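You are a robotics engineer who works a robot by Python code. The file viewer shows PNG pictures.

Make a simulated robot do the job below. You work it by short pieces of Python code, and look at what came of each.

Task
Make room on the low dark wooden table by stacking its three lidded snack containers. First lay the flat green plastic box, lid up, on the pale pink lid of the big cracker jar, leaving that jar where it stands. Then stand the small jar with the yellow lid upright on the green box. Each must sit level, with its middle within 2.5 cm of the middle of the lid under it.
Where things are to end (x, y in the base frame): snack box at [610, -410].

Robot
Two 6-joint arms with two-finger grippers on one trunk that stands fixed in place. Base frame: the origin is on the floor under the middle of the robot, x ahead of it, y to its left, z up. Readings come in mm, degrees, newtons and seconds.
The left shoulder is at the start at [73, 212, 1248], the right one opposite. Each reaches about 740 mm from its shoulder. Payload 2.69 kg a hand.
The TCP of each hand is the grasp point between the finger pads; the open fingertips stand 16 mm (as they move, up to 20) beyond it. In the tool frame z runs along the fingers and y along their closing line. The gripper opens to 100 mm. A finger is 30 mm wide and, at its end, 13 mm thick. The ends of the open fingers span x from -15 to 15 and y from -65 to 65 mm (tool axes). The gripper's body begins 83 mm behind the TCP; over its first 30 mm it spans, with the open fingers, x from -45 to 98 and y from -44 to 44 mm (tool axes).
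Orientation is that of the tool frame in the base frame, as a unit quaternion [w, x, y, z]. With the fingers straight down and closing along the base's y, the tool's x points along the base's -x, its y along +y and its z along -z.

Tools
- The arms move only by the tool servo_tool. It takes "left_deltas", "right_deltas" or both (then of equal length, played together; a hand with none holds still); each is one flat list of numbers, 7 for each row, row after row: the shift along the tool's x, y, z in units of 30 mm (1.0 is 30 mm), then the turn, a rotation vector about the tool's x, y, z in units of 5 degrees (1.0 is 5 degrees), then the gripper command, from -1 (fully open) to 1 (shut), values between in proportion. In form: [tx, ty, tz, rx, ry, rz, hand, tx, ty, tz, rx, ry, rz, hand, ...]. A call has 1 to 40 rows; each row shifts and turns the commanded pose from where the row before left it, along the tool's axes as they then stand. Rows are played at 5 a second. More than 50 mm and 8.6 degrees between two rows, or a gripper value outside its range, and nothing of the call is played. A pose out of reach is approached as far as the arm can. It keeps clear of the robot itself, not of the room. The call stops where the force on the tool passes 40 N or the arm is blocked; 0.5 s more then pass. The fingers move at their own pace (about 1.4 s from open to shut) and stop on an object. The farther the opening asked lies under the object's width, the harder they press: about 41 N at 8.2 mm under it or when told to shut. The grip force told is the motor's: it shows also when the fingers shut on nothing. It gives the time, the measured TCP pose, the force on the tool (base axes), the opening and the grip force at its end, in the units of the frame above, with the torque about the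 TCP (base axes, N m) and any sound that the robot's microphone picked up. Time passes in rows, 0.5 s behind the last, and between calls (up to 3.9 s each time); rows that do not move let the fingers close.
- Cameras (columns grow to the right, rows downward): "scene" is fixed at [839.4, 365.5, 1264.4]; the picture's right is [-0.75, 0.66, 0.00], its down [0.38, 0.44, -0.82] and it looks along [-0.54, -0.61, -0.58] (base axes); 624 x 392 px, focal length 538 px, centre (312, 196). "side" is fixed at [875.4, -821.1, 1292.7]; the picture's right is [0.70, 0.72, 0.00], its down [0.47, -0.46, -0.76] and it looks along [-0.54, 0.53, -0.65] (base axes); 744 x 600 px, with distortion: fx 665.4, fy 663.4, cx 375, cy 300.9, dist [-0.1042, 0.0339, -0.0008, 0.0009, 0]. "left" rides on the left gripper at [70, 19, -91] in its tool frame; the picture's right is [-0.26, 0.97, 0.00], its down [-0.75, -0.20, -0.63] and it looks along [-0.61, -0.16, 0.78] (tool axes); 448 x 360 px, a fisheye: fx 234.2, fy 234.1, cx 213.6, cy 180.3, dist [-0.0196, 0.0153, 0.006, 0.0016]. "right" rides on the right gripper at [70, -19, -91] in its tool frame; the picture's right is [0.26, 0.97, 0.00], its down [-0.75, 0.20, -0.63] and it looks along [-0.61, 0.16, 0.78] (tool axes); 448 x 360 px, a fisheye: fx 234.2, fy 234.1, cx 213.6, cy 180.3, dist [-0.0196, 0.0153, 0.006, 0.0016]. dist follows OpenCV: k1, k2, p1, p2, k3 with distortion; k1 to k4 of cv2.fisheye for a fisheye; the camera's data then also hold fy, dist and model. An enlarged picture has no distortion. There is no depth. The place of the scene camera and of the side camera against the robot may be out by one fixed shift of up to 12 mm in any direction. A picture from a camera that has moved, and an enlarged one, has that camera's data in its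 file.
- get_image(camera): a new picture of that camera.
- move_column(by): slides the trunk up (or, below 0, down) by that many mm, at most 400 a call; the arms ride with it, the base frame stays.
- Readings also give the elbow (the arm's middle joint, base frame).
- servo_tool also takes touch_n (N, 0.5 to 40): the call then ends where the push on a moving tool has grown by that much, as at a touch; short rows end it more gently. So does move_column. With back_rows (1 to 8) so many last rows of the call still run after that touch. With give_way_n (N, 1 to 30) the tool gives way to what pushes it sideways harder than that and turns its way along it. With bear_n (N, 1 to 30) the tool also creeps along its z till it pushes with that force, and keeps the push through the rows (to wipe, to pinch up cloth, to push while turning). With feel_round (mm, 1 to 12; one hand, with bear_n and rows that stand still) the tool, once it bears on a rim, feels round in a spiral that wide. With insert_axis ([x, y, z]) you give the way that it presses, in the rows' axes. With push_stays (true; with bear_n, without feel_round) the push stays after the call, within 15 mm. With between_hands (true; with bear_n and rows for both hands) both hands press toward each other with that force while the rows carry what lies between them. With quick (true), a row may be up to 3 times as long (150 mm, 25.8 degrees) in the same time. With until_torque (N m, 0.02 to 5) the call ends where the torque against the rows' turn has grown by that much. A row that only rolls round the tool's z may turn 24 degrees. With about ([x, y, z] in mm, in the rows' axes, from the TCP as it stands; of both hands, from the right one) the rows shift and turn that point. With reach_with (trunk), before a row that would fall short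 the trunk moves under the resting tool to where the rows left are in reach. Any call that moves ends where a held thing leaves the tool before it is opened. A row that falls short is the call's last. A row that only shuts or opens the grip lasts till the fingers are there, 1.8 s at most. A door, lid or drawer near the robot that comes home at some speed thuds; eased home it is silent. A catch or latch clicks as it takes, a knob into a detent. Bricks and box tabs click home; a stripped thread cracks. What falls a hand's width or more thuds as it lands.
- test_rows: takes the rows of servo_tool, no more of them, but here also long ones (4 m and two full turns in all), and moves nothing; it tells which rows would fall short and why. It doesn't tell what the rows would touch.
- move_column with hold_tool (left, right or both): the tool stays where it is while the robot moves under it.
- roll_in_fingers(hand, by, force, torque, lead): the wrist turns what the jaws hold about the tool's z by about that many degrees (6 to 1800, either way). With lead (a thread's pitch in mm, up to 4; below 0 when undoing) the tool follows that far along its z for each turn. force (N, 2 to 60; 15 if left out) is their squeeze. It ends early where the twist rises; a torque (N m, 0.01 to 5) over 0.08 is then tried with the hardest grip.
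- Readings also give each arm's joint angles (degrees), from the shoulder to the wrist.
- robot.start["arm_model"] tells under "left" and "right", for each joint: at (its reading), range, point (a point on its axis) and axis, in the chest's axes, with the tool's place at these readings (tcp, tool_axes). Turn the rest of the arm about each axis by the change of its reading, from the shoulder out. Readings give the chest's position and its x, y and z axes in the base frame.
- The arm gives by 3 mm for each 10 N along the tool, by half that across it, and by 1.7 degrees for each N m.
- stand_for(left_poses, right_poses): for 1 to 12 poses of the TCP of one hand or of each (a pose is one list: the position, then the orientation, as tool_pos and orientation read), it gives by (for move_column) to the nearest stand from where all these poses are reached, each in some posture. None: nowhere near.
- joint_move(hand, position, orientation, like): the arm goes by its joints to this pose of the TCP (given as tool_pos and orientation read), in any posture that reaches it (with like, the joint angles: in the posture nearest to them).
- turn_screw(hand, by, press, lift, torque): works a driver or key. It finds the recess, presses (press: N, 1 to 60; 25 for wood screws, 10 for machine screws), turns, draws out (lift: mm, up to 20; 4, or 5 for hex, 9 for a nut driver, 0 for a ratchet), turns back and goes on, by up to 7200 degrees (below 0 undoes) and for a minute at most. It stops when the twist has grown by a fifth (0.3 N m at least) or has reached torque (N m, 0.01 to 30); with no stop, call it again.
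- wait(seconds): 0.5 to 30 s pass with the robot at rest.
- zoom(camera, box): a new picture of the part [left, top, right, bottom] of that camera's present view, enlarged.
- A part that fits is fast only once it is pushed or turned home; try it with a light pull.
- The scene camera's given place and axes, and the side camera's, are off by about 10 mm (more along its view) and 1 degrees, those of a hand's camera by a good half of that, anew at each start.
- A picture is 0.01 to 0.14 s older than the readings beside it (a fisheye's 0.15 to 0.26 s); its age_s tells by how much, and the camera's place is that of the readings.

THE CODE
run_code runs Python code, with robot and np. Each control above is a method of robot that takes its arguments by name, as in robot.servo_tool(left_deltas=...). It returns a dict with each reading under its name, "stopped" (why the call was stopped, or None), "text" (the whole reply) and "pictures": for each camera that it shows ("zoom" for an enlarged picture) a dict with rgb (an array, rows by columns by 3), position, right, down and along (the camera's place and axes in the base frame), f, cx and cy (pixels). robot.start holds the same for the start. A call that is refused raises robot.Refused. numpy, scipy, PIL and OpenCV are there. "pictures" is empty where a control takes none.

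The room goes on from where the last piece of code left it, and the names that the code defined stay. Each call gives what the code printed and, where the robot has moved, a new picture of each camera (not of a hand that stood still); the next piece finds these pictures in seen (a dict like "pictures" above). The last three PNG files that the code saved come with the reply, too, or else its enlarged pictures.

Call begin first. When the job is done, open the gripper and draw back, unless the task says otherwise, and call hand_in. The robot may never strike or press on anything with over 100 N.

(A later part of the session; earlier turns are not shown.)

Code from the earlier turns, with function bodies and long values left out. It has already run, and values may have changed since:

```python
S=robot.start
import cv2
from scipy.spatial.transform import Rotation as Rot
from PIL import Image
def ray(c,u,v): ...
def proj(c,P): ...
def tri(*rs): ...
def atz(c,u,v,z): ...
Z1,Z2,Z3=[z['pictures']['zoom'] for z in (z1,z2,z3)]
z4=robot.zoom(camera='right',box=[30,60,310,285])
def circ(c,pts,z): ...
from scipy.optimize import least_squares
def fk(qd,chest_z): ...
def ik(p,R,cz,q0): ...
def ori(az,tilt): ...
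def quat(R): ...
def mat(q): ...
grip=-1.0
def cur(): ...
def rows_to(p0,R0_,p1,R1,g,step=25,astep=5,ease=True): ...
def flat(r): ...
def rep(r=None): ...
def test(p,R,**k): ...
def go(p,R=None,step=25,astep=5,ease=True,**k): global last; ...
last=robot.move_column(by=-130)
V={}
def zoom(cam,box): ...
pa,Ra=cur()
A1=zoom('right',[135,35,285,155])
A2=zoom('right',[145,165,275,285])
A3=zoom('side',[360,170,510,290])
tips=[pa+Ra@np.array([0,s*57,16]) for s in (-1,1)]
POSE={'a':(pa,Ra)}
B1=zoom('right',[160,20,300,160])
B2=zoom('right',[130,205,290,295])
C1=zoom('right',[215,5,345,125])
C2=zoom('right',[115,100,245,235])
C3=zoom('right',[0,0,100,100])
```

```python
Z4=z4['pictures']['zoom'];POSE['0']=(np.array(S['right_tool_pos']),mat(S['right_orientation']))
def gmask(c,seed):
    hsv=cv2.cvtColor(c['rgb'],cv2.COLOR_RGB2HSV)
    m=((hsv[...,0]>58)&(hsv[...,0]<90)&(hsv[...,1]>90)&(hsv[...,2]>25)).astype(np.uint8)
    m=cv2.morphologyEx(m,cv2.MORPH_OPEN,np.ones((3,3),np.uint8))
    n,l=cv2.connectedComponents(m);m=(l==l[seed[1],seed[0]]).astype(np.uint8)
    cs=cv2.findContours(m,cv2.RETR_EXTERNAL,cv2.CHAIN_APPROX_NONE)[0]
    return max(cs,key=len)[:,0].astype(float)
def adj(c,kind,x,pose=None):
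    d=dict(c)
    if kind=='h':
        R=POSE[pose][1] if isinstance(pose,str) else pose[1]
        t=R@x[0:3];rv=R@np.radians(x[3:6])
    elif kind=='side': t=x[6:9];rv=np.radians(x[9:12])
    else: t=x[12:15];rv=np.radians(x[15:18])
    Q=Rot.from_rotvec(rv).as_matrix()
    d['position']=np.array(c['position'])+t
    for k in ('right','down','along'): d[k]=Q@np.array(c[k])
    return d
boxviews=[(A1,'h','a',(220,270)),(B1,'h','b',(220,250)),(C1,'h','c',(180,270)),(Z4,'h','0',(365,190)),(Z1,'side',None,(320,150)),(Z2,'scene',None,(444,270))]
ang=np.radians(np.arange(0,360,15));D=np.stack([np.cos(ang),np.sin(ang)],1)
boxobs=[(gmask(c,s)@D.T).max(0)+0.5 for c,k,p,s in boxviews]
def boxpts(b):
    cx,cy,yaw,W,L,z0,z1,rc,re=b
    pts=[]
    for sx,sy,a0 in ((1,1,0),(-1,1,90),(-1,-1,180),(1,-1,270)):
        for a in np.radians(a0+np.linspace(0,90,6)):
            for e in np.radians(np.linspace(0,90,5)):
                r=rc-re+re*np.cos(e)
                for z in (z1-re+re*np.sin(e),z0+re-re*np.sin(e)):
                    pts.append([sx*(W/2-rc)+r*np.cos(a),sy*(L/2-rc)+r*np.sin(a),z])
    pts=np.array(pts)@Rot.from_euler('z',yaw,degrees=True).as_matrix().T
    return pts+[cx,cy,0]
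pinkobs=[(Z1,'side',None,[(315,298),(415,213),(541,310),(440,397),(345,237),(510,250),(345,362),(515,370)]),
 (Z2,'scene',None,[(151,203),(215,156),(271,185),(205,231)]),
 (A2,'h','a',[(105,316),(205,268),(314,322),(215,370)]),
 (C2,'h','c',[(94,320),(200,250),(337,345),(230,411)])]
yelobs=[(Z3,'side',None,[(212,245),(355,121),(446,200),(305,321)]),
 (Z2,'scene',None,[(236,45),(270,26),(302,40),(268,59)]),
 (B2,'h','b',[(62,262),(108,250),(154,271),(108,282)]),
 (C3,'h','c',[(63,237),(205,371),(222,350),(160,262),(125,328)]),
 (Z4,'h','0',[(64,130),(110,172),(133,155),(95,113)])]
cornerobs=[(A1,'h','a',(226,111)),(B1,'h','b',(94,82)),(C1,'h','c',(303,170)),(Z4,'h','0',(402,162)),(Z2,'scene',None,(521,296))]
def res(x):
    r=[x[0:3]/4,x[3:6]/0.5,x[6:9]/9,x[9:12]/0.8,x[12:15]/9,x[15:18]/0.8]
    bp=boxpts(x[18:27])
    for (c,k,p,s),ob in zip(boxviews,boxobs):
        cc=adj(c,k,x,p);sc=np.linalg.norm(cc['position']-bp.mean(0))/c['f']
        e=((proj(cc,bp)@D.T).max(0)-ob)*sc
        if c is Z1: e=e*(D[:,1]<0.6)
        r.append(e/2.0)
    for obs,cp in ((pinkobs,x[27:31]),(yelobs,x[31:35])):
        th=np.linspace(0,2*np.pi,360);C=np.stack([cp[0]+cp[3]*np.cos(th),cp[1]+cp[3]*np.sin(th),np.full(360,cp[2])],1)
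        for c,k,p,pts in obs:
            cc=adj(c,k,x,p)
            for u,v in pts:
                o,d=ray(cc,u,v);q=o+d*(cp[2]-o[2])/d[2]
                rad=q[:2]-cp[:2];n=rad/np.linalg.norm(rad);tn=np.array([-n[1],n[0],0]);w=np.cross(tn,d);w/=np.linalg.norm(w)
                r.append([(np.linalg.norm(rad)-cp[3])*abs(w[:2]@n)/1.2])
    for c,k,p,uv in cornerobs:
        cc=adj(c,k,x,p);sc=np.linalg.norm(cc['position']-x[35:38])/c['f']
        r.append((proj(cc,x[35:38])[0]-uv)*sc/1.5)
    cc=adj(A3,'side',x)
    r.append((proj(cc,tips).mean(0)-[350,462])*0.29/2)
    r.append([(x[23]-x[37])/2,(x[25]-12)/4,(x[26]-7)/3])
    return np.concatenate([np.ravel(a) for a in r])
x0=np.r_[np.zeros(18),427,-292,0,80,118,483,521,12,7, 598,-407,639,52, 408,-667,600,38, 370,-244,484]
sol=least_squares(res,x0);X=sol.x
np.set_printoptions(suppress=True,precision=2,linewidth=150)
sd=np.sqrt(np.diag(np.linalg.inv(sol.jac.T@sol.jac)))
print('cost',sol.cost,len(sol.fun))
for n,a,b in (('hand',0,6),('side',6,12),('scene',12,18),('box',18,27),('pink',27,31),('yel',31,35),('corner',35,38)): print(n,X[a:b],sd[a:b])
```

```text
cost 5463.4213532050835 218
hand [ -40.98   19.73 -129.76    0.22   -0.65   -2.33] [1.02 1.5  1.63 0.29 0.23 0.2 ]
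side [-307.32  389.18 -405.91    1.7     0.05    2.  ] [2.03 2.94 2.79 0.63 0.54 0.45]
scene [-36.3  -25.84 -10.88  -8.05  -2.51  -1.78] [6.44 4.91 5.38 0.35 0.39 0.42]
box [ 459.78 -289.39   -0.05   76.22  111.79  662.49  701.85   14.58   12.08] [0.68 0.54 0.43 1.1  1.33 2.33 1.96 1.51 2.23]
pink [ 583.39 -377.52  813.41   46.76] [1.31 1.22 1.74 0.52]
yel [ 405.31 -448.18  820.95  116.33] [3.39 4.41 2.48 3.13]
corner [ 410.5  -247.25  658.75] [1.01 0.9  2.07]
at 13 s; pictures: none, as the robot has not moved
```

```python
bp=boxpts(x0[18:27])
for (c,k,p,s),ob in zip(boxviews,boxobs):
    sc=np.linalg.norm(c['position']-bp.mean(0))/c['f']
    print(k,p,(((proj(c,bp)@D.T).max(0)-ob)*sc).round(0))
for obs,cp in ((pinkobs,x0[27:31]),(yelobs,x0[31:35])):
    for c,k,p,pts in obs: print(k,p,circ(c,pts,cp[2]))
for c,k,p,uv in cornerobs: print(k,p,proj(c,x0[35:38]),uv)
print({a:b for a,b in A1.items() if a!='rgb'})
```

```text
h a [-11. -14. -16. -16. -14. -13. -12. -11.  -8.  -4.  -1.   1.   4.   6.   8.  11.  15.  14.  13.  10.   6.   3.  -1.  -7.]
h b [-24. -23. -14. -14. -12.  -9.  -5.  -1.   2.   5.   7.  10.  11.  17.  15.  14.  10.   6.   3.  -2.  -8. -13. -19. -24.]
h c [ 10.   6.   0.  -6. -11. -15. -17. -21. -22. -23. -22. -19. -13.  -8.  -3.   2.   7.  12.  17.  18.  19.  18.  16.  13.]
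h 0 [  6.   4.   1.  -2.  -6.  -9. -11. -13. -15. -16. -16. -15. -12.  -7.  -5.  -1.   2.   6.  10.  10.  12.  10.   8.   7.]
side None [-202. -268. -312. -334. -320. -275. -210. -249. -270. -266. -236. -188. -128. -150. -161. -161. -140.  -96.  -45. -109. -165. -200. -216. -217.]
scene None [-11.  -8.  -5.  -1.   3.   5.   5.   6.   6.   7.   9.   3.  -1.  -3.  -4.  -5.  -6.  -8.  -9. -11. -12. -10. -11. -12.]
side None (array([ 599.9, -406.1]), np.float64(105.1))
scene None (array([ 586.8, -411.1]), np.float64(108.1))
h a (array([ 597.6, -399.9]), np.float64(101.1))
h c (array([ 600.5, -407.9]), np.float64(99.8))
side None (array([ 412.5, -669.5]), np.float64(75.8))
scene None (array([ 392.2, -673.1]), np.float64(76.7))
h b (array([ 422. , -645.7]), np.float64(77.8))
h c (array([ 421.6, -657.3]), np.float64(69.6))
h 0 (array([ 415.3, -661. ]), np.float64(73.7))
h a [[209.1   83.87]] (226, 111)
h b [[53.91 74.85]] (94, 82)
h c [[321.59 135.55]] (303, 170)
h 0 [[407.45 156.96]] (402, 162)
scene None [[512.9  297.74]] (521, 296)
{'position': array([ 335.7, -195.2,  805.5]), 'right': array([ 0.57,  0.82, -0.02]), 'down': array([ 0.6 , -0.4 ,  0.69]), 'along': array([ 0.56, -0.41, -0.72]), 'f': 577.7, 'cx': 235.5, 'cy': 473.2, 'age_s': 0.185}
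at 13 s; pictures: none, as the robot has not moved
```

```python
hsv=cv2.cvtColor(Z1['rgb'],cv2.COLOR_RGB2HSV);print(hsv[150,320],hsv[230,260],hsv[200,380],hsv[260,230])
def gmask(c,seed):
    hsv=cv2.cvtColor(c['rgb'],cv2.COLOR_RGB2HSV)
    m=((hsv[...,0]>58)&(hsv[...,0]<90)&(hsv[...,1]>65)&(hsv[...,2]>20)).astype(np.uint8)
    m=cv2.morphologyEx(m,cv2.MORPH_OPEN,np.ones((3,3),np.uint8))
    n,l=cv2.connectedComponents(m);assert l[seed[1],seed[0]]>0
    m=(l==l[seed[1],seed[0]]).astype(np.uint8)
    cs=cv2.findContours(m,cv2.RETR_EXTERNAL,cv2.CHAIN_APPROX_NONE)[0]
    return max(cs,key=len)[:,0].astype(float)
boxobs[4]=(gmask(Z1,(320,150))@D.T).max(0)
sol=least_squares(res,x0,loss='soft_l1');X=sol.x
sd=np.sqrt(np.diag(np.linalg.inv(sol.jac.T@sol.jac)))
print('cost',sol.cost,len(sol.fun),np.abs(sol.fun).max())
for n,a,b in (('hand',0,6),('side',6,12),('scene',12,18),('box',18,27),('pink',27,31),('yel',31,35),('corner',35,38)): print(n,X[a:b],sd[a:b])
```

```text
[ 78  89 134] [ 70 138  48] [ 62 121  42] [130  10 148]
cost 23.145563699993417 218 2.832463409926429
hand [-0.57  0.11 -1.02  0.12 -0.02 -0.05] [1.19 1.64 2.22 0.26 0.21 0.19]
side [  3.28   7.63 -10.78  -0.4   -0.2    0.05] [5.29 5.38 5.16 0.31 0.36 0.28]
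scene [ 2.31 -6.77 -5.56  0.4  -0.44  0.93] [6.5  5.19 6.44 0.31 0.37 0.27]
box [ 442.23 -295.43   -0.33   87.95  127.24  483.55  517.54   11.37   10.33] [0.75 0.57 0.39 1.28 1.48 4.16 3.85 1.65 4.  ]
pink [ 608.9  -408.7   633.23   52.03] [1.17 1.2  2.62 0.44]
yel [ 422.25 -667.97  592.97   37.74] [1.58 2.1  2.91 0.44]
corner [ 384.22 -244.68  479.22] [1.2  1.02 3.63]
at 13 s; pictures: none, as the robot has not moved
```

```python
go([420,-290,700],ori(-47,-10) if False else ori(-47,5))
def setgrip(g,n=4):
    global grip,last
    grip=g
    last=robot.servo_tool(right_deltas=flat([[0,0,0,0,0,0,g]]*n));rep()
p,R=cur()
u,v=proj(seen['side'],[p+[0,0,25]])[0]
ims=[];FZ=[]
for g in (-1,-0.74,-0.5,0.9):
    setgrip(g,6)
    c=zoom('side',[int(u-65),int(v-60),int(u+65),int(v+45)]);FZ.append((c,cur(),last['right_width']));ims.append(c['rgb'])
Image.fromarray(np.vstack([np.hstack(ims[:2]),np.hstack(ims[2:])])).save('f.png')
setgrip(-1,6)
```

```text
t 15.7 pos [420.6, -290.0, 700.7] tilt 4.9 az -47.1 yz 0.0 F [-0.5, 0.2, 0.6] M [-0.02, 0.01, 0.0] w 99.8 gf 0.1 q [15.0, 6.3, 0.0, 95.2, 3.0, -106.5, 51.1] chest [-0.2, 0.2, 1116.4] stopped None
t 17.0 pos [420.7, -290.5, 700.7] tilt 4.9 az -47.0 yz -0.0 F [-0.2, 0.8, -0.5] M [0.02, 0.0, 0.0] w 99.8 gf 0.1 q [15.0, 6.3, 0.0, 95.2, 3.1, -106.5, 51.0] chest [-0.2, 0.0, 1116.4] stopped None
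t 18.8 pos [420.8, -290.5, 700.6] tilt 4.9 az -47.0 yz -0.0 F [0.6, 0.0, 0.6] M [0.0, -0.01, 0.0] w 86.6 gf 0.1 q [15.0, 6.3, 0.0, 95.2, 3.1, -106.5, 51.0] chest [-0.2, 0.1, 1116.4] stopped None
t 20.6 pos [420.6, -290.2, 700.4] tilt 4.9 az -47.0 yz -0.0 F [-0.5, 0.4, -0.5] M [0.0, 0.01, -0.01] w 74.7 gf 0.2 q [15.0, 6.3, 0.0, 95.2, 3.0, -106.5, 50.9] chest [-0.2, 0.0, 1116.4] stopped None
t 23.0 pos [420.8, -290.2, 700.7] tilt 4.7 az -43.2 yz 0.3 F [-0.4, 0.6, 0.1] M [-0.03, 0.0, -0.04] w 5.8 gf 0.0 q [14.9, 6.5, 0.0, 95.5, 3.5, -106.4, 51.1] chest [-0.2, 0.1, 1116.4] stopped None
t 25.8 pos [421.0, -290.3, 700.9] tilt 4.6 az -42.3 yz 0.4 F [-0.5, 1.2, 0.3] M [0.0, -0.01, -0.01] w 99.9 gf 0.1 q [15.0, 6.5, 0.0, 95.4, 3.6, -106.5, 51.1] chest [-0.2, 0.1, 1116.4] stopped None
at 26 s; pictures: scene, right, side, f.png
```

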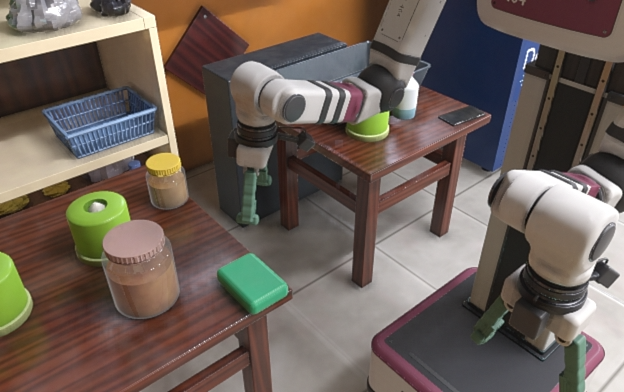

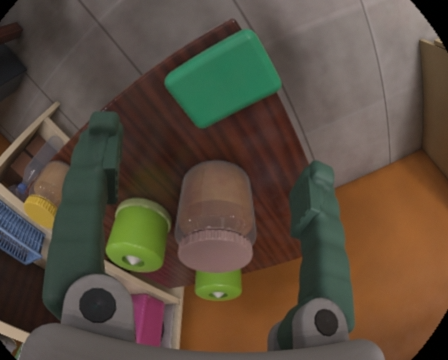

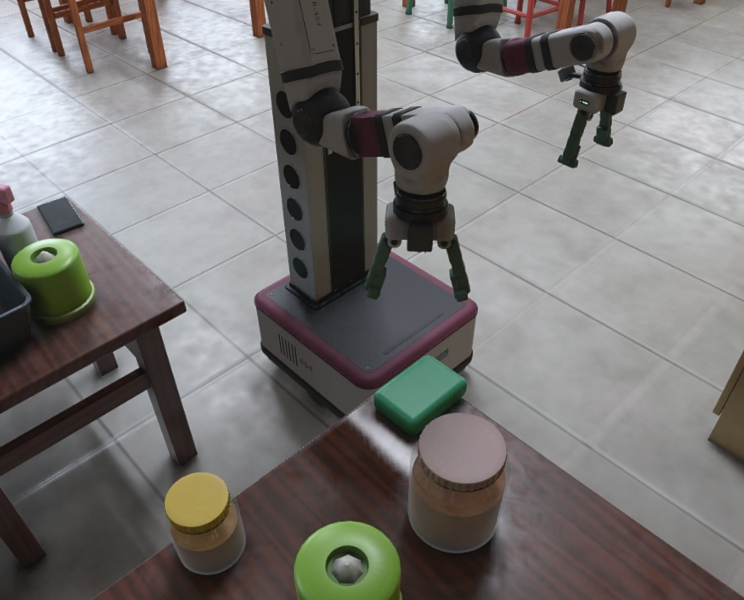

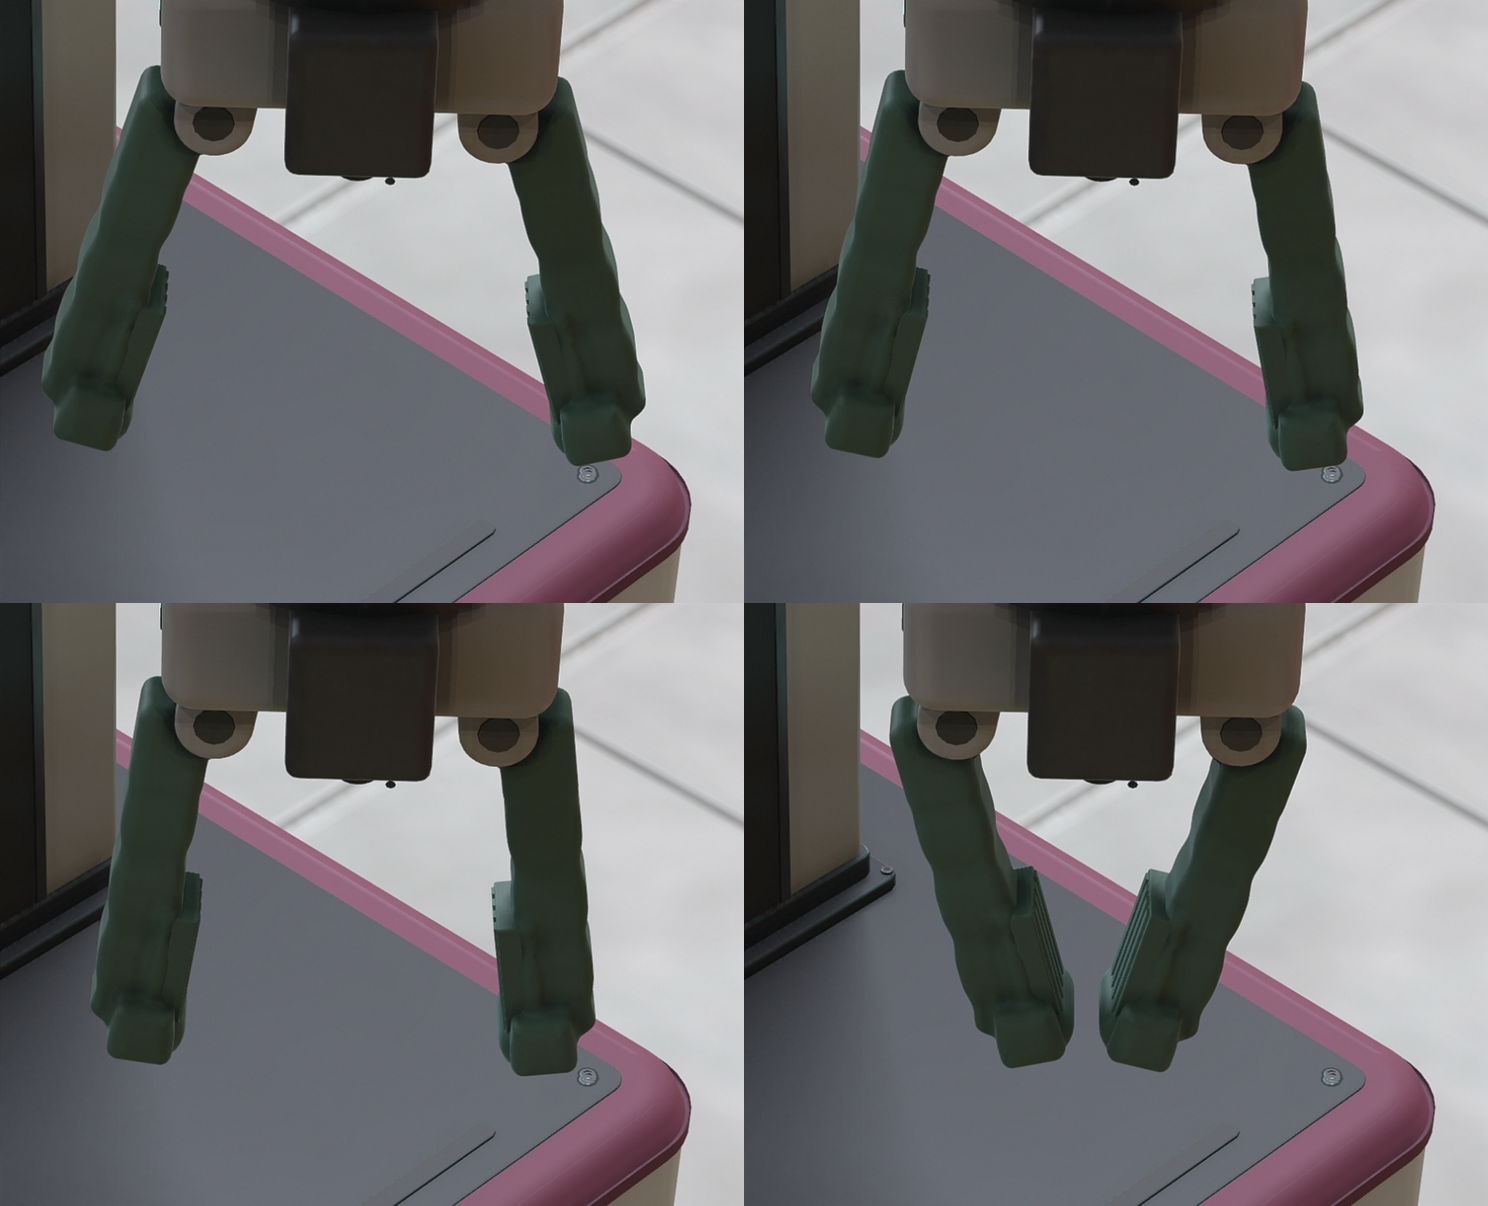

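```python
for cz in (1020,990,960):
  for tl,azp in ((25,-62),(25,-40),(30,-62)):
    q=last['right_joint angles'];print('cz',cz,'tilt',tl,azp)
    for n,p,az in [('pre',[442,-270,570],-90),('box',[442,-298,507],-90),('up1',[442,-298,600],-90),('up2',[460,-305,685],-75),('placeup',[609,-409,685],azp),('place',[609,-409,658],azp)]:
        q,e=ik(np.array(p,float),ori(az,tl),cz,q)
        print('  ',n,q.round(0),round(e,1))
```

```text
cz 1020 tilt 25 -62
   pre [ 22.  -6.   0.  68. -30. -93.  98.] 0.0
   box [ 24.  -2.   0.  49. -26. -77. 105.] 0.0
   up1 [ 22.  -3.   0.  76. -26. -99.  94.] 0.0
   up2 [  25.   -0.    0.   92.  -25. -110.   72.] 0.0
   placeup [ 55.  19.   0.  29.  -4. -73.  63.] 0.0
   place [ 61.  18.   0.  11.  -5. -59.  65.] 1.9
cz 1020 tilt 25 -40
   pre [ 22.  -6.   0.  68. -30. -93.  98.] 0.0
   box [ 24.  -2.   0.  49. -26. -77. 105.] 0.0
   up1 [ 22.  -3.   0.  76. -26. -99.  94.] 0.0
   up2 [  25.   -0.    0.   92.  -25. -110.   72.] 0.0
   placeup [ 46.  21.   0.  48.   4. -76.  40.] 0.0
   place [ 47.  20.   0.  41.   3. -69.  40.] 0.0
cz 1020 tilt 30 -62
   pre [ 23.  -8.   0.  64. -36. -91. 101.] 0.0
   box [ 25.  -3.   0.  44. -32. -76. 109.] 0.0
   up1 [ 22.  -5.   0.  72. -33. -97.  95.] 0.0
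   up2 [  24.   -3.    0.   90.  -32. -106.   72.] 0.0
   placeup [ 51.  17.   0.  35. -10. -73.  66.] 0.0
   place [ 54.  16.   0.  23. -11. -64.  69.] 0.0
cz 990 tilt 25 -62
   pre [ 22.  -7.   0.  74. -30. -99.  95.] 0.0
   box [ 22.  -2.   0.  60. -26. -85. 101.] 0.0
   up1 [  23.   -2.    0.   82.  -27. -105.   91.] 0.0
   up2 [  27.    0.    0.   95.  -26. -115.   70.] 3.6
   placeup [ 54.  20.   0.  38.  -3. -81.  62.] 0.0
   place [ 55.  19.   0.  30.  -4. -74.  63.] 0.0
cz 990 tilt 25 -40
   pre [ 22.  -7.   0.  74. -30. -99.  95.] 0.0
   box [ 22.  -2.   0.  60. -26. -85. 101.] 0.0
   up1 [  23.   -2.    0.   82.  -27. -105.   91.] 0.0
   up2 [  27.    0.    0.   95.  -26. -115.   70.] 3.6
   placeup [ 46.  23.   0.  55.   5. -82.  40.] 0.0
   place [ 46.  22.   0.  49.   4. -76.  40.] 0.0
cz 990 tilt 30 -62
   pre [ 23.  -8.   0.  71. -36. -97.  97.] 0.0
   box [ 23.  -4.   0.  55. -32. -83. 104.] 0.0
   up1 [  23.   -5.    0.   78.  -34. -103.   92.] 0.0
   up2 [  27.   -2.    0.   94.  -33. -112.   69.] 0.0
   placeup [ 51.  18.   0.  43.  -9. -80.  64.] 0.0
   place [ 51.  17.   0.  36. -10. -74.  66.] 0.0
cz 960 tilt 25 -62
   pre [  23.   -7.    0.   80.  -31. -105.   92.] 0.0
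   box [ 22.  -3.   0.  68. -26. -92.  97.] 0.0
   up1 [  24.   -2.    0.   86.  -27. -111.   88.] 0.0
   up2 [  28.   -1.    0.   98.  -30. -115.   67.] 19.5
   placeup [ 55.  21.   0.  44.  -2. -87.  61.] 0.0
   place [ 54.  20.   0.  39.  -3. -82.  62.] 0.0
cz 960 tilt 25 -40
   pre [  23.   -7.    0.   80.  -31. -105.   92.] 0.0
   box [ 22.  -3.   0.  68. -26. -92.  97.] 0.0
   up1 [  24.   -2.    0.   86.  -27. -111.   88.] 0.0
   up2 [  28.   -1.    0.   98.  -30. -115.   67.] 19.5
   placeup [ 48.  24.   0.  59.   7. -88.  39.] 0.0
   place [ 46.  23.   0.  55.   6. -83.  40.] 0.0
cz 960 tilt 30 -62
   pre [  23.   -9.    0.   77.  -37. -103.   93.] 0.0
   box [ 22.  -4.   0.  64. -33. -90.  99.] 0.0
   up1 [  24.   -4.    0.   83.  -34. -108.   88.] 0.0
   up2 [  29.   -2.    0.   97.  -35. -115.   66.] 7.4
   placeup [ 52.  19.   0.  49.  -8. -87.  62.] 0.0
   place [ 51.  18.   0.  44.  -9. -81.  64.] 0.0
at 26 s; pictures: none, as the robot has not moved
```

```python
RB=ori(-90.3,25)
test([442,-264,700],RB)
go([442,-264,700],RB)
last=robot.move_column(by=-120);rep();print(last['left_tool_pos'])
go([442,-268,572],RB)
V['d']=robot.get_image(camera='right')['pictures']['right'];POSE['d']=cur()
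D1=zoom('right',[110,10,340,200])
def overlay(c,kind,pose,pts,fn,scale=1):
    cc=adj(c,kind,X,pose);im=cv2.resize(c['rgb'],None,fx=scale,fy=scale,interpolation=cv2.INTER_CUBIC)
    for P in pts:
        for u,v in proj(cc,P): cv2.circle(im,(int(round((u+.5)*scale-.5)),int(round((v+.5)*scale-.5))),1,(255,0,0),-1)
    Image.fromarray(im).save(fn)
overlay(D1,'h','d',[boxpts(X[18:27])],'o.png',2)
```

```text
every row is in reach
t 28.5 pos [440.8, -262.9, 700.1] tilt 25.4 az -90.4 yz -0.0 F [0.4, 0.1, -0.6] M [0.01, -0.01, -0.02] w 99.9 gf 0.1 q [22.4, -7.9, 0.0, 74.5, -31.7, -99.2, 95.5] chest [-0.1, 0.2, 1116.4] stopped None
t 30.5 pos [441.8, -263.4, 578.7] tilt 25.5 az -90.5 yz -0.1 F [-0.5, 0.2, -0.6] M [-0.02, 0.02, -0.01] w 99.9 gf 0.0 q [22.6, -7.8, 0.0, 74.5, -31.6, -99.3, 95.4] chest [-0.6, 0.5, 997.4] stopped None
[371.9, 211.5, 590.2]
t 31.1 pos [442.7, -269.0, 571.3] tilt 25.1 az -89.8 yz 0.4 F [-0.1, 0.2, 0.1] M [0.01, 0.01, 0.02] w 99.9 gf 0.1 q [22.3, -7.0, 0.0, 73.5, -30.4, -97.9, 96.4] chest [-0.3, 0.5, 997.4] stopped None
at 31 s; pictures: scene, right, left, side, o.png
```

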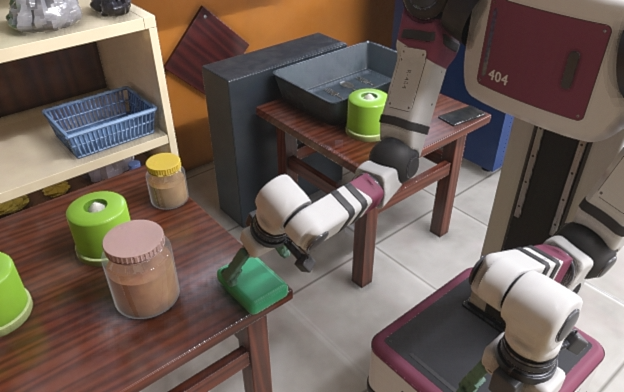

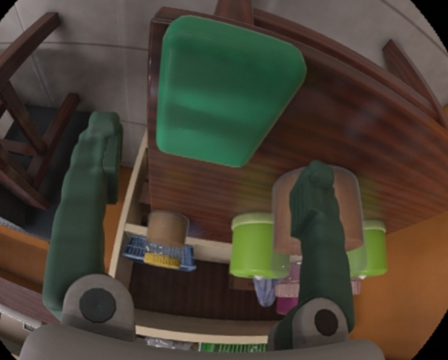

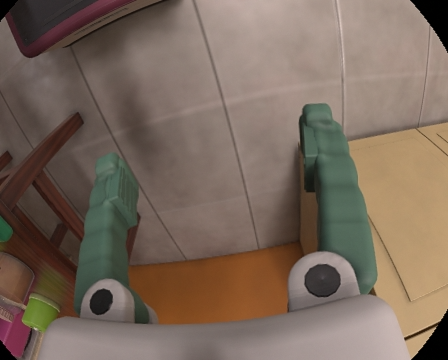

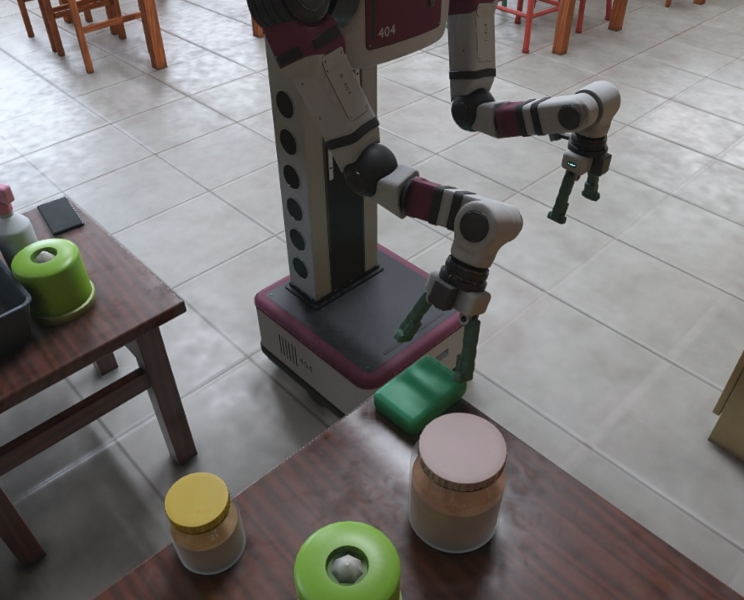

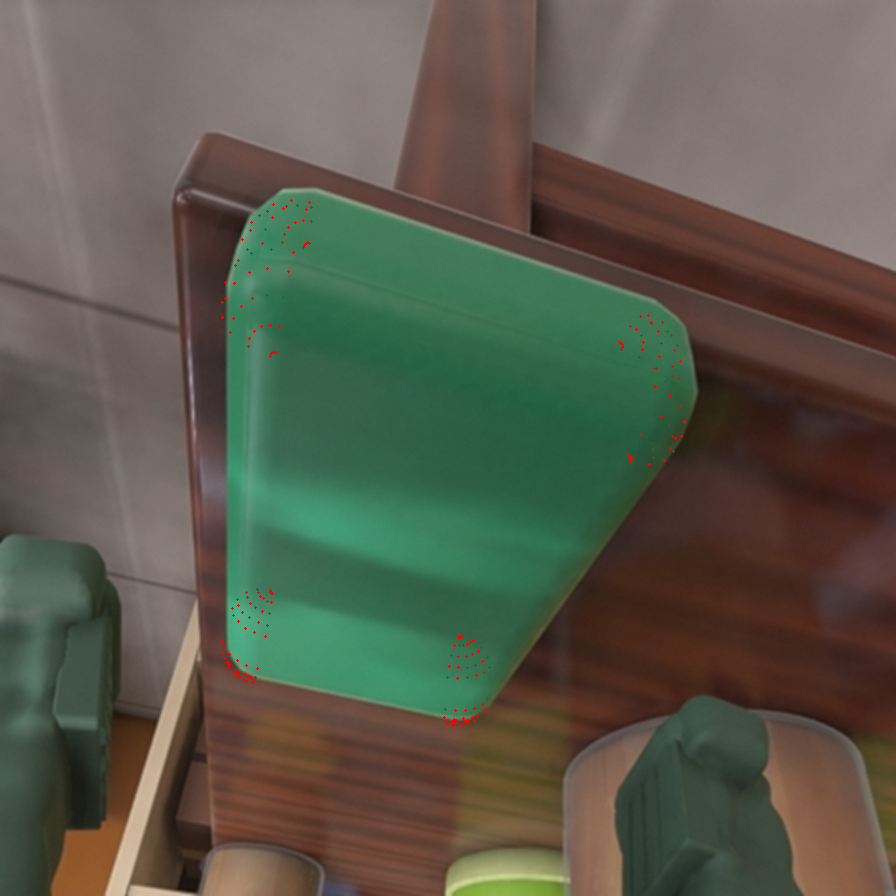

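```python
boxviews.append((D1,'h','d',(220,220)));boxobs.append((gmask(D1,(220,220))@D.T).max(0)+.5)
cornerobs.append((D1,'h','d',(91,99)))
sol=least_squares(res,X,loss='soft_l1');X=sol.x
sd=np.sqrt(np.diag(np.linalg.inv(sol.jac.T@sol.jac)))
print('cost',sol.cost,len(sol.fun),np.abs(sol.fun).max())
for n,a,b in (('hand',0,6),('side',6,12),('scene',12,18),('box',18,27),('pink',27,31),('yel',31,35),('corner',35,38)): print(n,X[a:b],sd[a:b])
# hand camera check on the fingers: midpoint of the two fingertips should lie in tool y=0
p,R=POSE['d'];cc=adj(V['d'],'h',X,'d')
for uv in ((104,113),(319,162)):
    o,d=ray(cc,*uv);o=R.T@(o-p);d=R.T@d;print(o+d*(17-o[2])/d[2])
c,(pp,RR),w=FZ[3];print(proj(adj(c,'side',X),[pp+RR@np.array([0,0,16])]),'seen about (342,445)')
```

```text
cost 26.30696713523814 244 3.238509549669619
hand [-0.58 -1.25  1.05  0.03  0.19 -0.04] [1.22 1.3  2.06 0.21 0.18 0.19]
side [  4.15   4.41 -11.31  -0.38  -0.22   0.  ] [5.3  4.96 5.16 0.29 0.36 0.27]
scene [ 3.03 -4.54 -4.94  0.46 -0.5   0.91] [6.64 4.76 6.34 0.3  0.38 0.27]
box [ 441.63 -295.56   -0.19   88.2   127.92  479.83  512.49   11.03    9.52] [0.68 0.55 0.35 1.18 1.39 3.37 2.85 1.53 3.27]
pink [ 608.93 -409.66  629.59   52.22] [1.16 1.09 2.14 0.43]
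yel [ 421.36 -669.82  588.86   37.87] [1.48 1.85 2.25 0.43]
corner [ 383.22 -244.66  475.37] [1.06 0.97 2.83]
[ 14.01 -64.59  17.  ]
[14.81 59.45 17.  ]
[[346.54 419.2 ]] seen about (342,445)
at 31 s; pictures: none, as the robot has not moved
```

```python
RB=ori(-90.2,25)
go([441.5,-297,545],RB,step=12)
go([441.5,-298,506],RB,step=6,touch_n=4)
E1=zoom('side',[350,320,500,450])
E2=zoom('scene',[200,230,320,330])
```

```text
t 32.8 pos [440.4, -295.8, 546.0] tilt 24.8 az -90.4 yz -0.1 F [0.3, -1.0, -0.3] M [-0.01, 0.0, 0.02] w 99.9 gf 0.1 q [21.4, -2.8, 0.0, 69.2, -26.0, -92.8, 96.8] chest [-0.4, 0.5, 997.4] stopped None
t 35.6 pos [440.0, -299.7, 508.8] tilt 24.8 az -90.4 yz -0.1 F [-0.1, -0.2, 0.3] M [0.0, 0.0, 0.0] w 100.5 gf 0.3 q [22.4, -2.2, 0.0, 58.2, -25.5, -83.7, 101.2] chest [-0.4, 0.5, 997.4] stopped stopped in row 9 (right hand): the force on the tool changed by as much as was asked; the commanded pose now lies on the row's line, as far along as the tool got
at 36 s; pictures: scene, right, side, 052_zoom.png, 053_zoom.png
```

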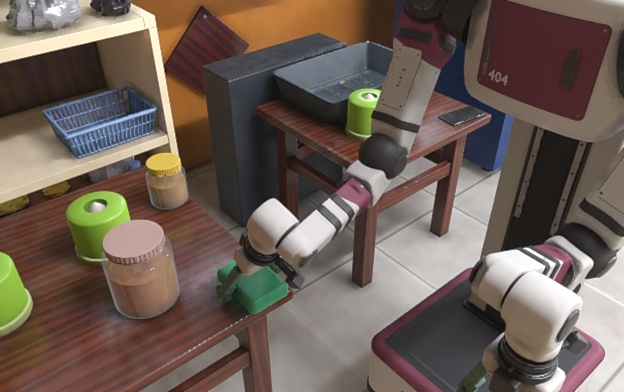

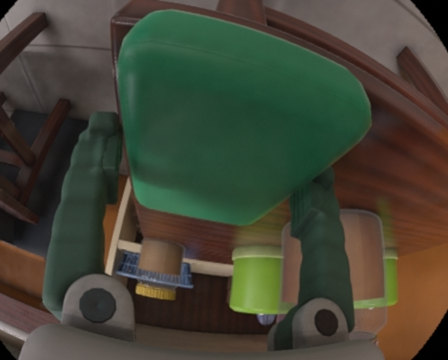

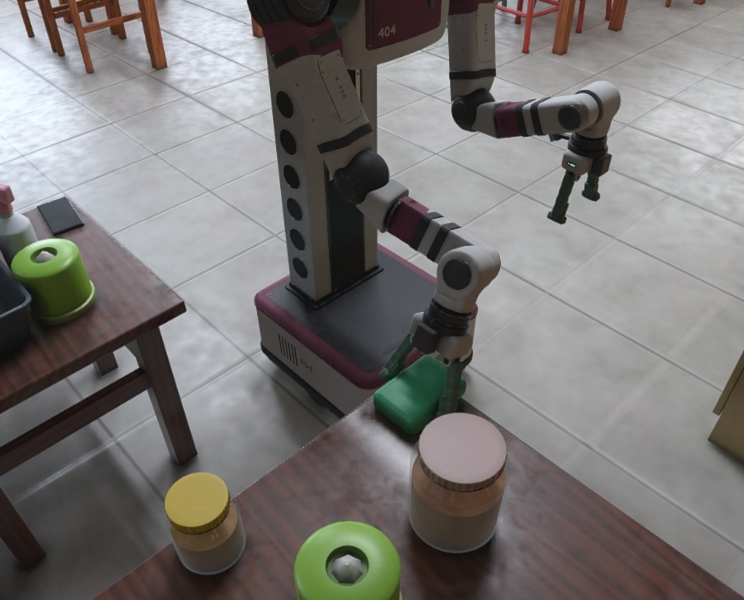

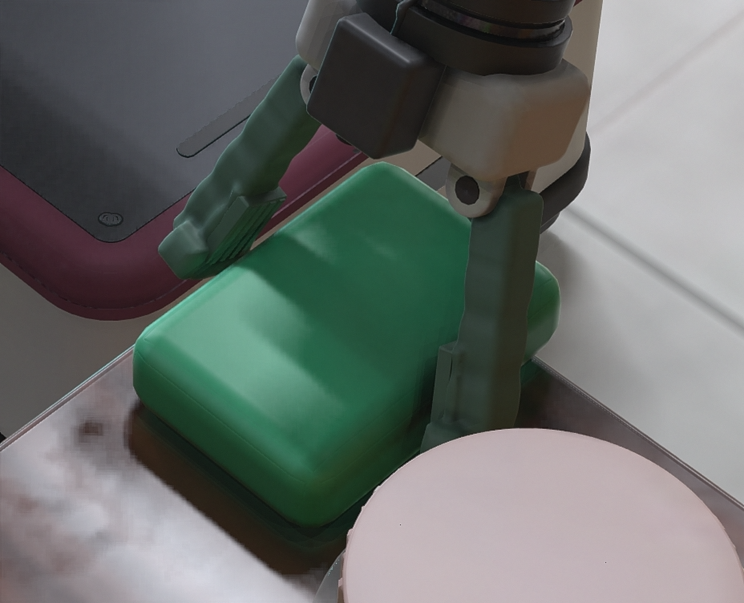

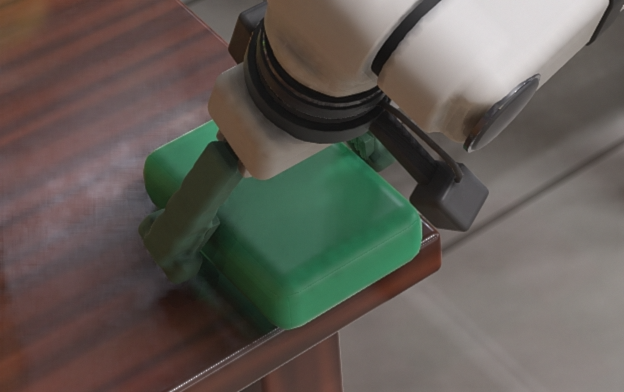

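```python
print(last['text'])
POSE['e']=cur()
E3=zoom('right',[80,70,200,220]);E4=zoom('right',[260,110,380,250]);V['e']=robot.get_image(camera='right')['pictures']['right']
overlay(V['e'],'h','e',[boxpts(X[18:27])],'o.png',2)
p,R=cur()
fing=[[p+R@np.array([x,s*y,16]) for x in np.linspace(-15,15,7) for y in (52,65)] for s in (-1,1)]
overlay(E2,'scene',None,fing+[boxpts(X[18:27])],'o2.png',2)
Image.fromarray(np.hstack([E3['rgb'],E4['rgb']])).save('o3.png')
```

```text
time_s: 35.6
left_tool_pos: [372.0, 212.2, 588.6]
left_orientation: [0.0, 0.0, 1.0, 0.0]
left_ft_force: [-0.3, -0.1, 0.8]
left_moment: [0.04, -0.03, 0.0]
left_width: 100.0
left_finger_force: 0.0
left_joint angles: [10.3, -9.5, 0.0, 104.7, -10.0, -114.3, 0.5]
left_elbow: [145.9, 159.3, 721.2]
right_tool_pos: [440.0, -299.7, 508.8]
right_orientation: [0.151, 0.691, 0.69, -0.153]
right_ft_force: [-0.1, -0.2, 0.3]
right_moment: [0.0, 0.0, 0.0]
right_width: 100.5
right_finger_force: 0.3
right_joint angles: [22.4, -2.2, 0.0, 58.2, -25.5, -83.7, 101.2]
right_elbow: [207.5, -188.7, 741.3]
right joints allow a turn about the tool's z of: [70.0, -270.0]
trunk travel left (down, up): [-555.0, 385.0]
chest position: [-0.4, 0.5, 997.4]
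chest axes: [[1.0, 0.0, -0.0001], [0.0, 1.0, -0.0001], [0.0001, 0.0001, 1.0]]
stopped in row 9 (right hand): the force on the tool changed by as much as was asked; the commanded pose now lies on the row's line, as far along as the tool got
at 36 s; pictures: o.png, o2.png, o3.png
```

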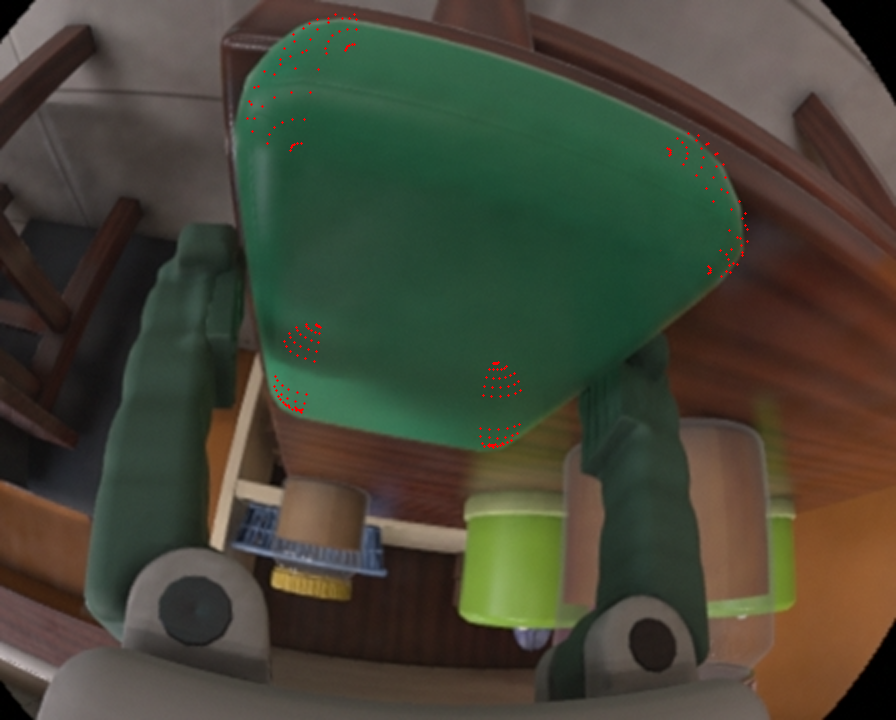

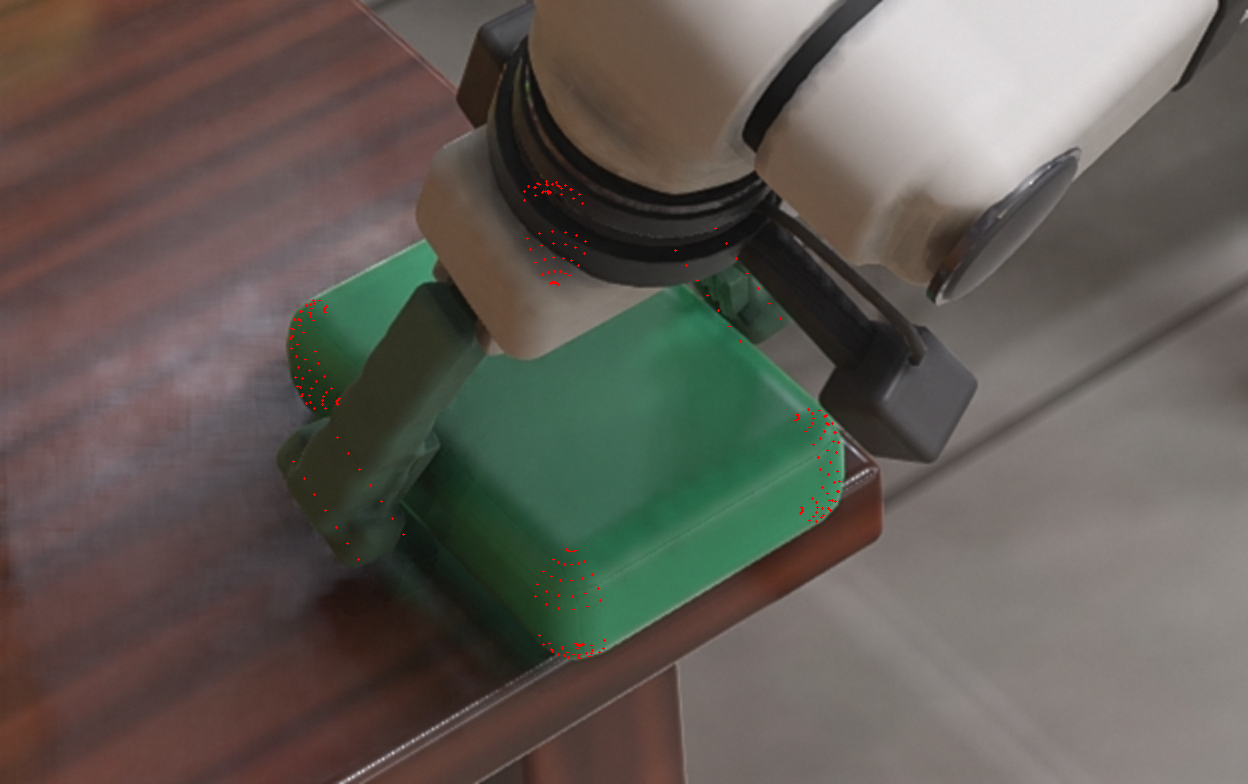

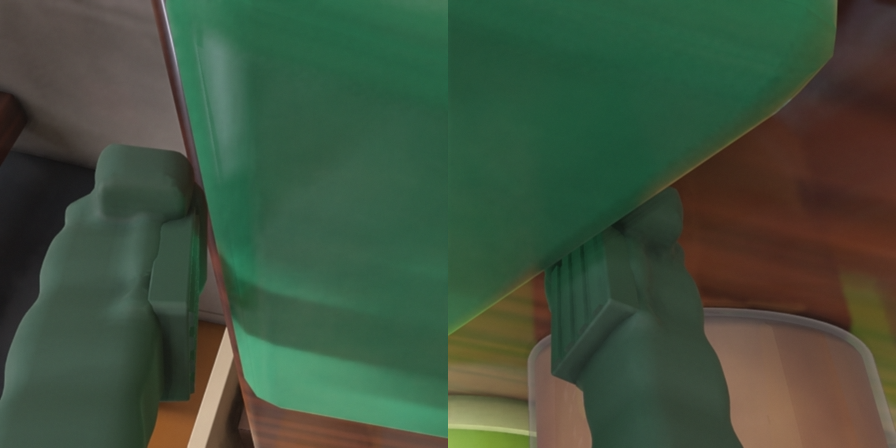

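```python
go([442.5,-298,511],RB,step=6)
for z in (508,506,504,502):
    r=go([442.5,-298,z],RB,step=1.5,ease=False,touch_n=2.5)
    if r['stopped']: break
```

```text
t 36.1 pos [444.4, -296.7, 509.9] tilt 24.8 az -90.4 yz -0.1 F [-0.8, 0.2, -0.3] M [-0.01, 0.01, 0.03] w 100.5 gf 0.0 q [23.0, -2.3, 0.0, 57.8, -25.5, -83.9, 101.3] chest [-0.2, 0.6, 997.4] stopped None
t 36.9 pos [442.3, -299.3, 508.4] tilt 25.1 az -89.8 yz 0.2 F [0.4, -0.5, 0.3] M [0.0, -0.01, 0.0] w 100.5 gf 0.2 q [22.5, -2.3, 0.0, 58.0, -26.0, -83.5, 101.5] chest [-0.3, 0.5, 997.4] stopped None
t 37.9 pos [442.2, -299.3, 507.9] tilt 25.2 az -89.7 yz 0.2 F [-0.4, -0.2, 0.6] M [-0.01, -0.02, -0.01] w 100.5 gf 0.2 q [22.5, -2.3, 0.0, 57.9, -26.0, -83.3, 101.6] chest [-0.5, 0.5, 997.4] stopped stopped in row 2 (right hand): the force on the tool changed by as much as was asked; the commanded pose now lies on the row's line, as far along as the tool got
at 38 s; pictures: scene, side
```

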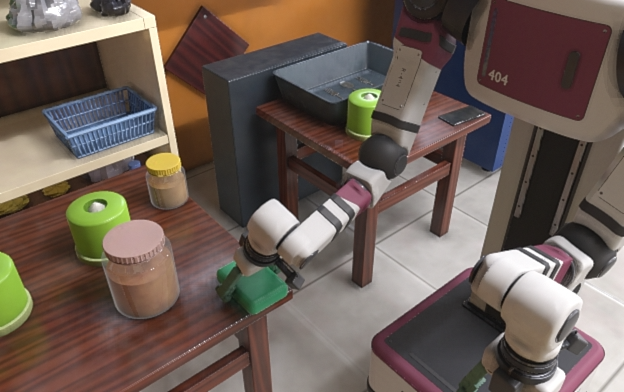

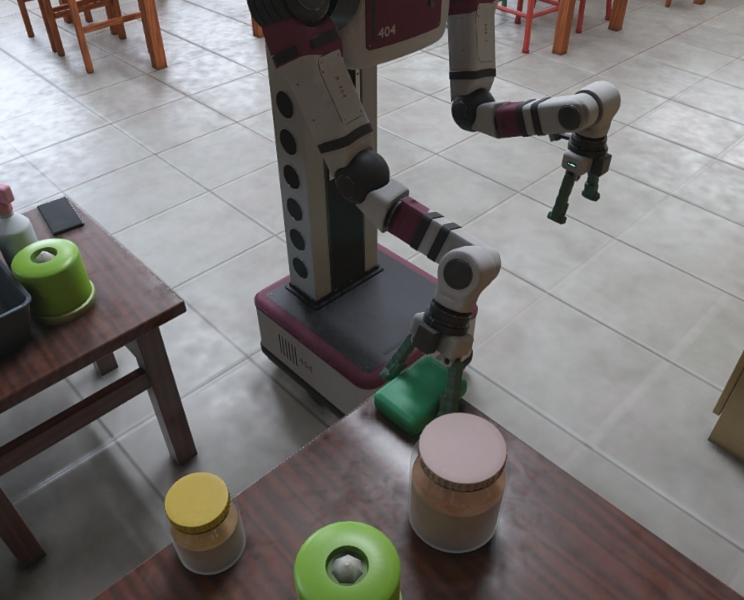

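```python
def rel(d,n=1,hold=0,**k):
    global last
    p,R=cur();row=list(R.T@np.array(d,float)/30/n)+[0,0,0,grip]
    last=robot.servo_tool(right_deltas=flat([row]*n+[[0,0,0,0,0,0,grip]]*hold),**k);rep();return last
rel([0,0,2.5],1,2)
setgrip(-0.80,4)
setgrip(-0.64,4)
E1=zoom('side',[350,320,500,450])
E2=zoom('scene',[200,230,320,330])
```

```text
t 38.6 pos [442.6, -298.1, 509.9] tilt 25.2 az -89.7 yz 0.2 F [-0.3, -0.2, -0.3] M [-0.03, 0.0, 0.0] w 100.5 gf 0.2 q [22.3, -2.3, 0.0, 58.8, -26.0, -84.0, 101.2] chest [-0.3, 0.5, 997.4] stopped None
t 40.2 pos [442.8, -298.8, 510.9] tilt 25.1 az -90.1 yz 0.2 F [0.0, -0.2, 0.3] M [0.03, 0.02, -0.01] w 99.6 gf 36.8 q [22.6, -2.3, 0.0, 58.2, -25.9, -84.0, 101.8] chest [-0.3, 0.4, 997.4] stopped None
t 41.2 pos [442.7, -298.7, 510.9] tilt 25.1 az -90.5 yz 0.0 F [0.8, 0.0, 0.5] M [-0.04, 0.0, 0.0] w 99.6 gf 36.7 q [22.6, -2.3, 0.0, 58.2, -25.9, -84.0, 101.8] chest [-0.3, 0.4, 997.4] stopped None
at 41 s; pictures: scene, side, 065_zoom.png, 066_zoom.png
```

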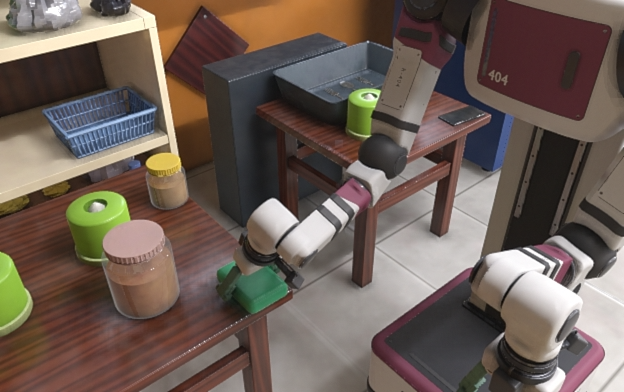

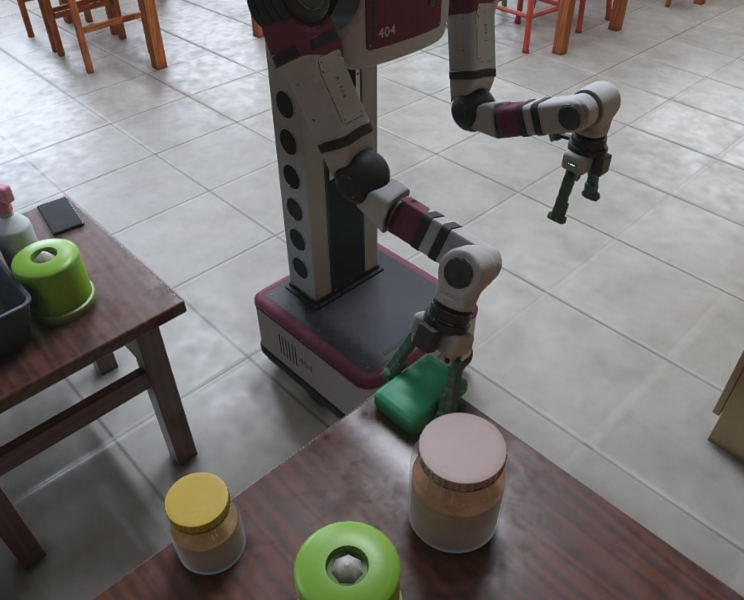

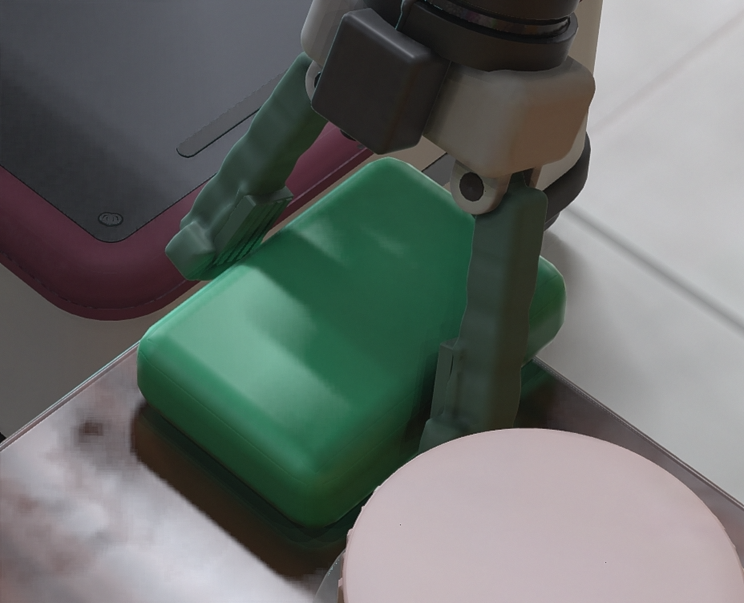

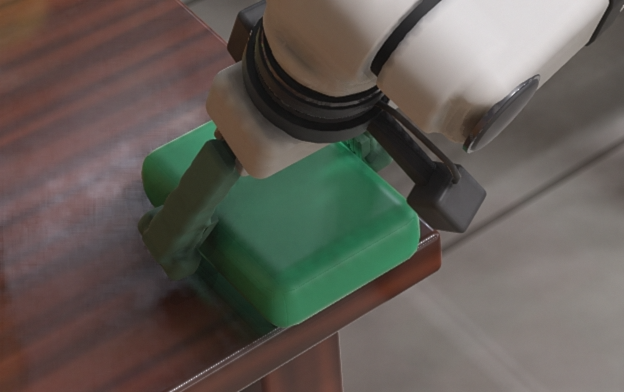

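```python
V['g0']=robot.get_image(camera='right')['pictures']['right'];POSE['g0']=cur()
r=robot.wait(seconds=1.0);print('F before',r['right_ft_force'],r['right_moment'])
rel([0,0,12],4,2)
last=robot.wait(seconds=1.0);rep()
V['g1']=robot.get_image(camera='right')['pictures']['right'];POSE['g1']=cur()
E1=zoom('side',[350,320,500,450])
E2=zoom('scene',[200,230,320,330])
Image.fromarray(np.hstack([V['g0']['rgb'],V['g1']['rgb'],cv2.absdiff(V['g0']['rgb'],V['g1']['rgb'])*3])).save('o.png')
Image.fromarray(E1['rgb']).save('o1.png');Image.fromarray(E2['rgb']).save('o2.png')
```

```text
F before [0.1, 0.1, 0.4] [0.0, -0.02, 0.02]
t 43.5 pos [443.0, -299.6, 522.0] tilt 25.1 az -90.5 yz 0.0 F [0.0, 0.1, 0.4] M [0.03, 0.05, -0.02] w 99.6 gf 36.6 q [22.0, -2.4, 0.0, 62.2, -26.0, -87.0, 100.2] chest [-0.3, 0.5, 997.4] stopped None
t 44.5 pos [443.0, -299.5, 521.9] tilt 25.1 az -90.1 yz 0.2 F [0.9, -0.3, -0.4] M [0.01, -0.02, -0.03] w 99.6 gf 36.1 q [22.0, -2.5, 0.0, 62.2, -26.0, -87.0, 100.2] chest [-0.3, 0.4, 997.4] stopped None
at 45 s; pictures: scene, right, side, o.png, o1.png, o2.png
```

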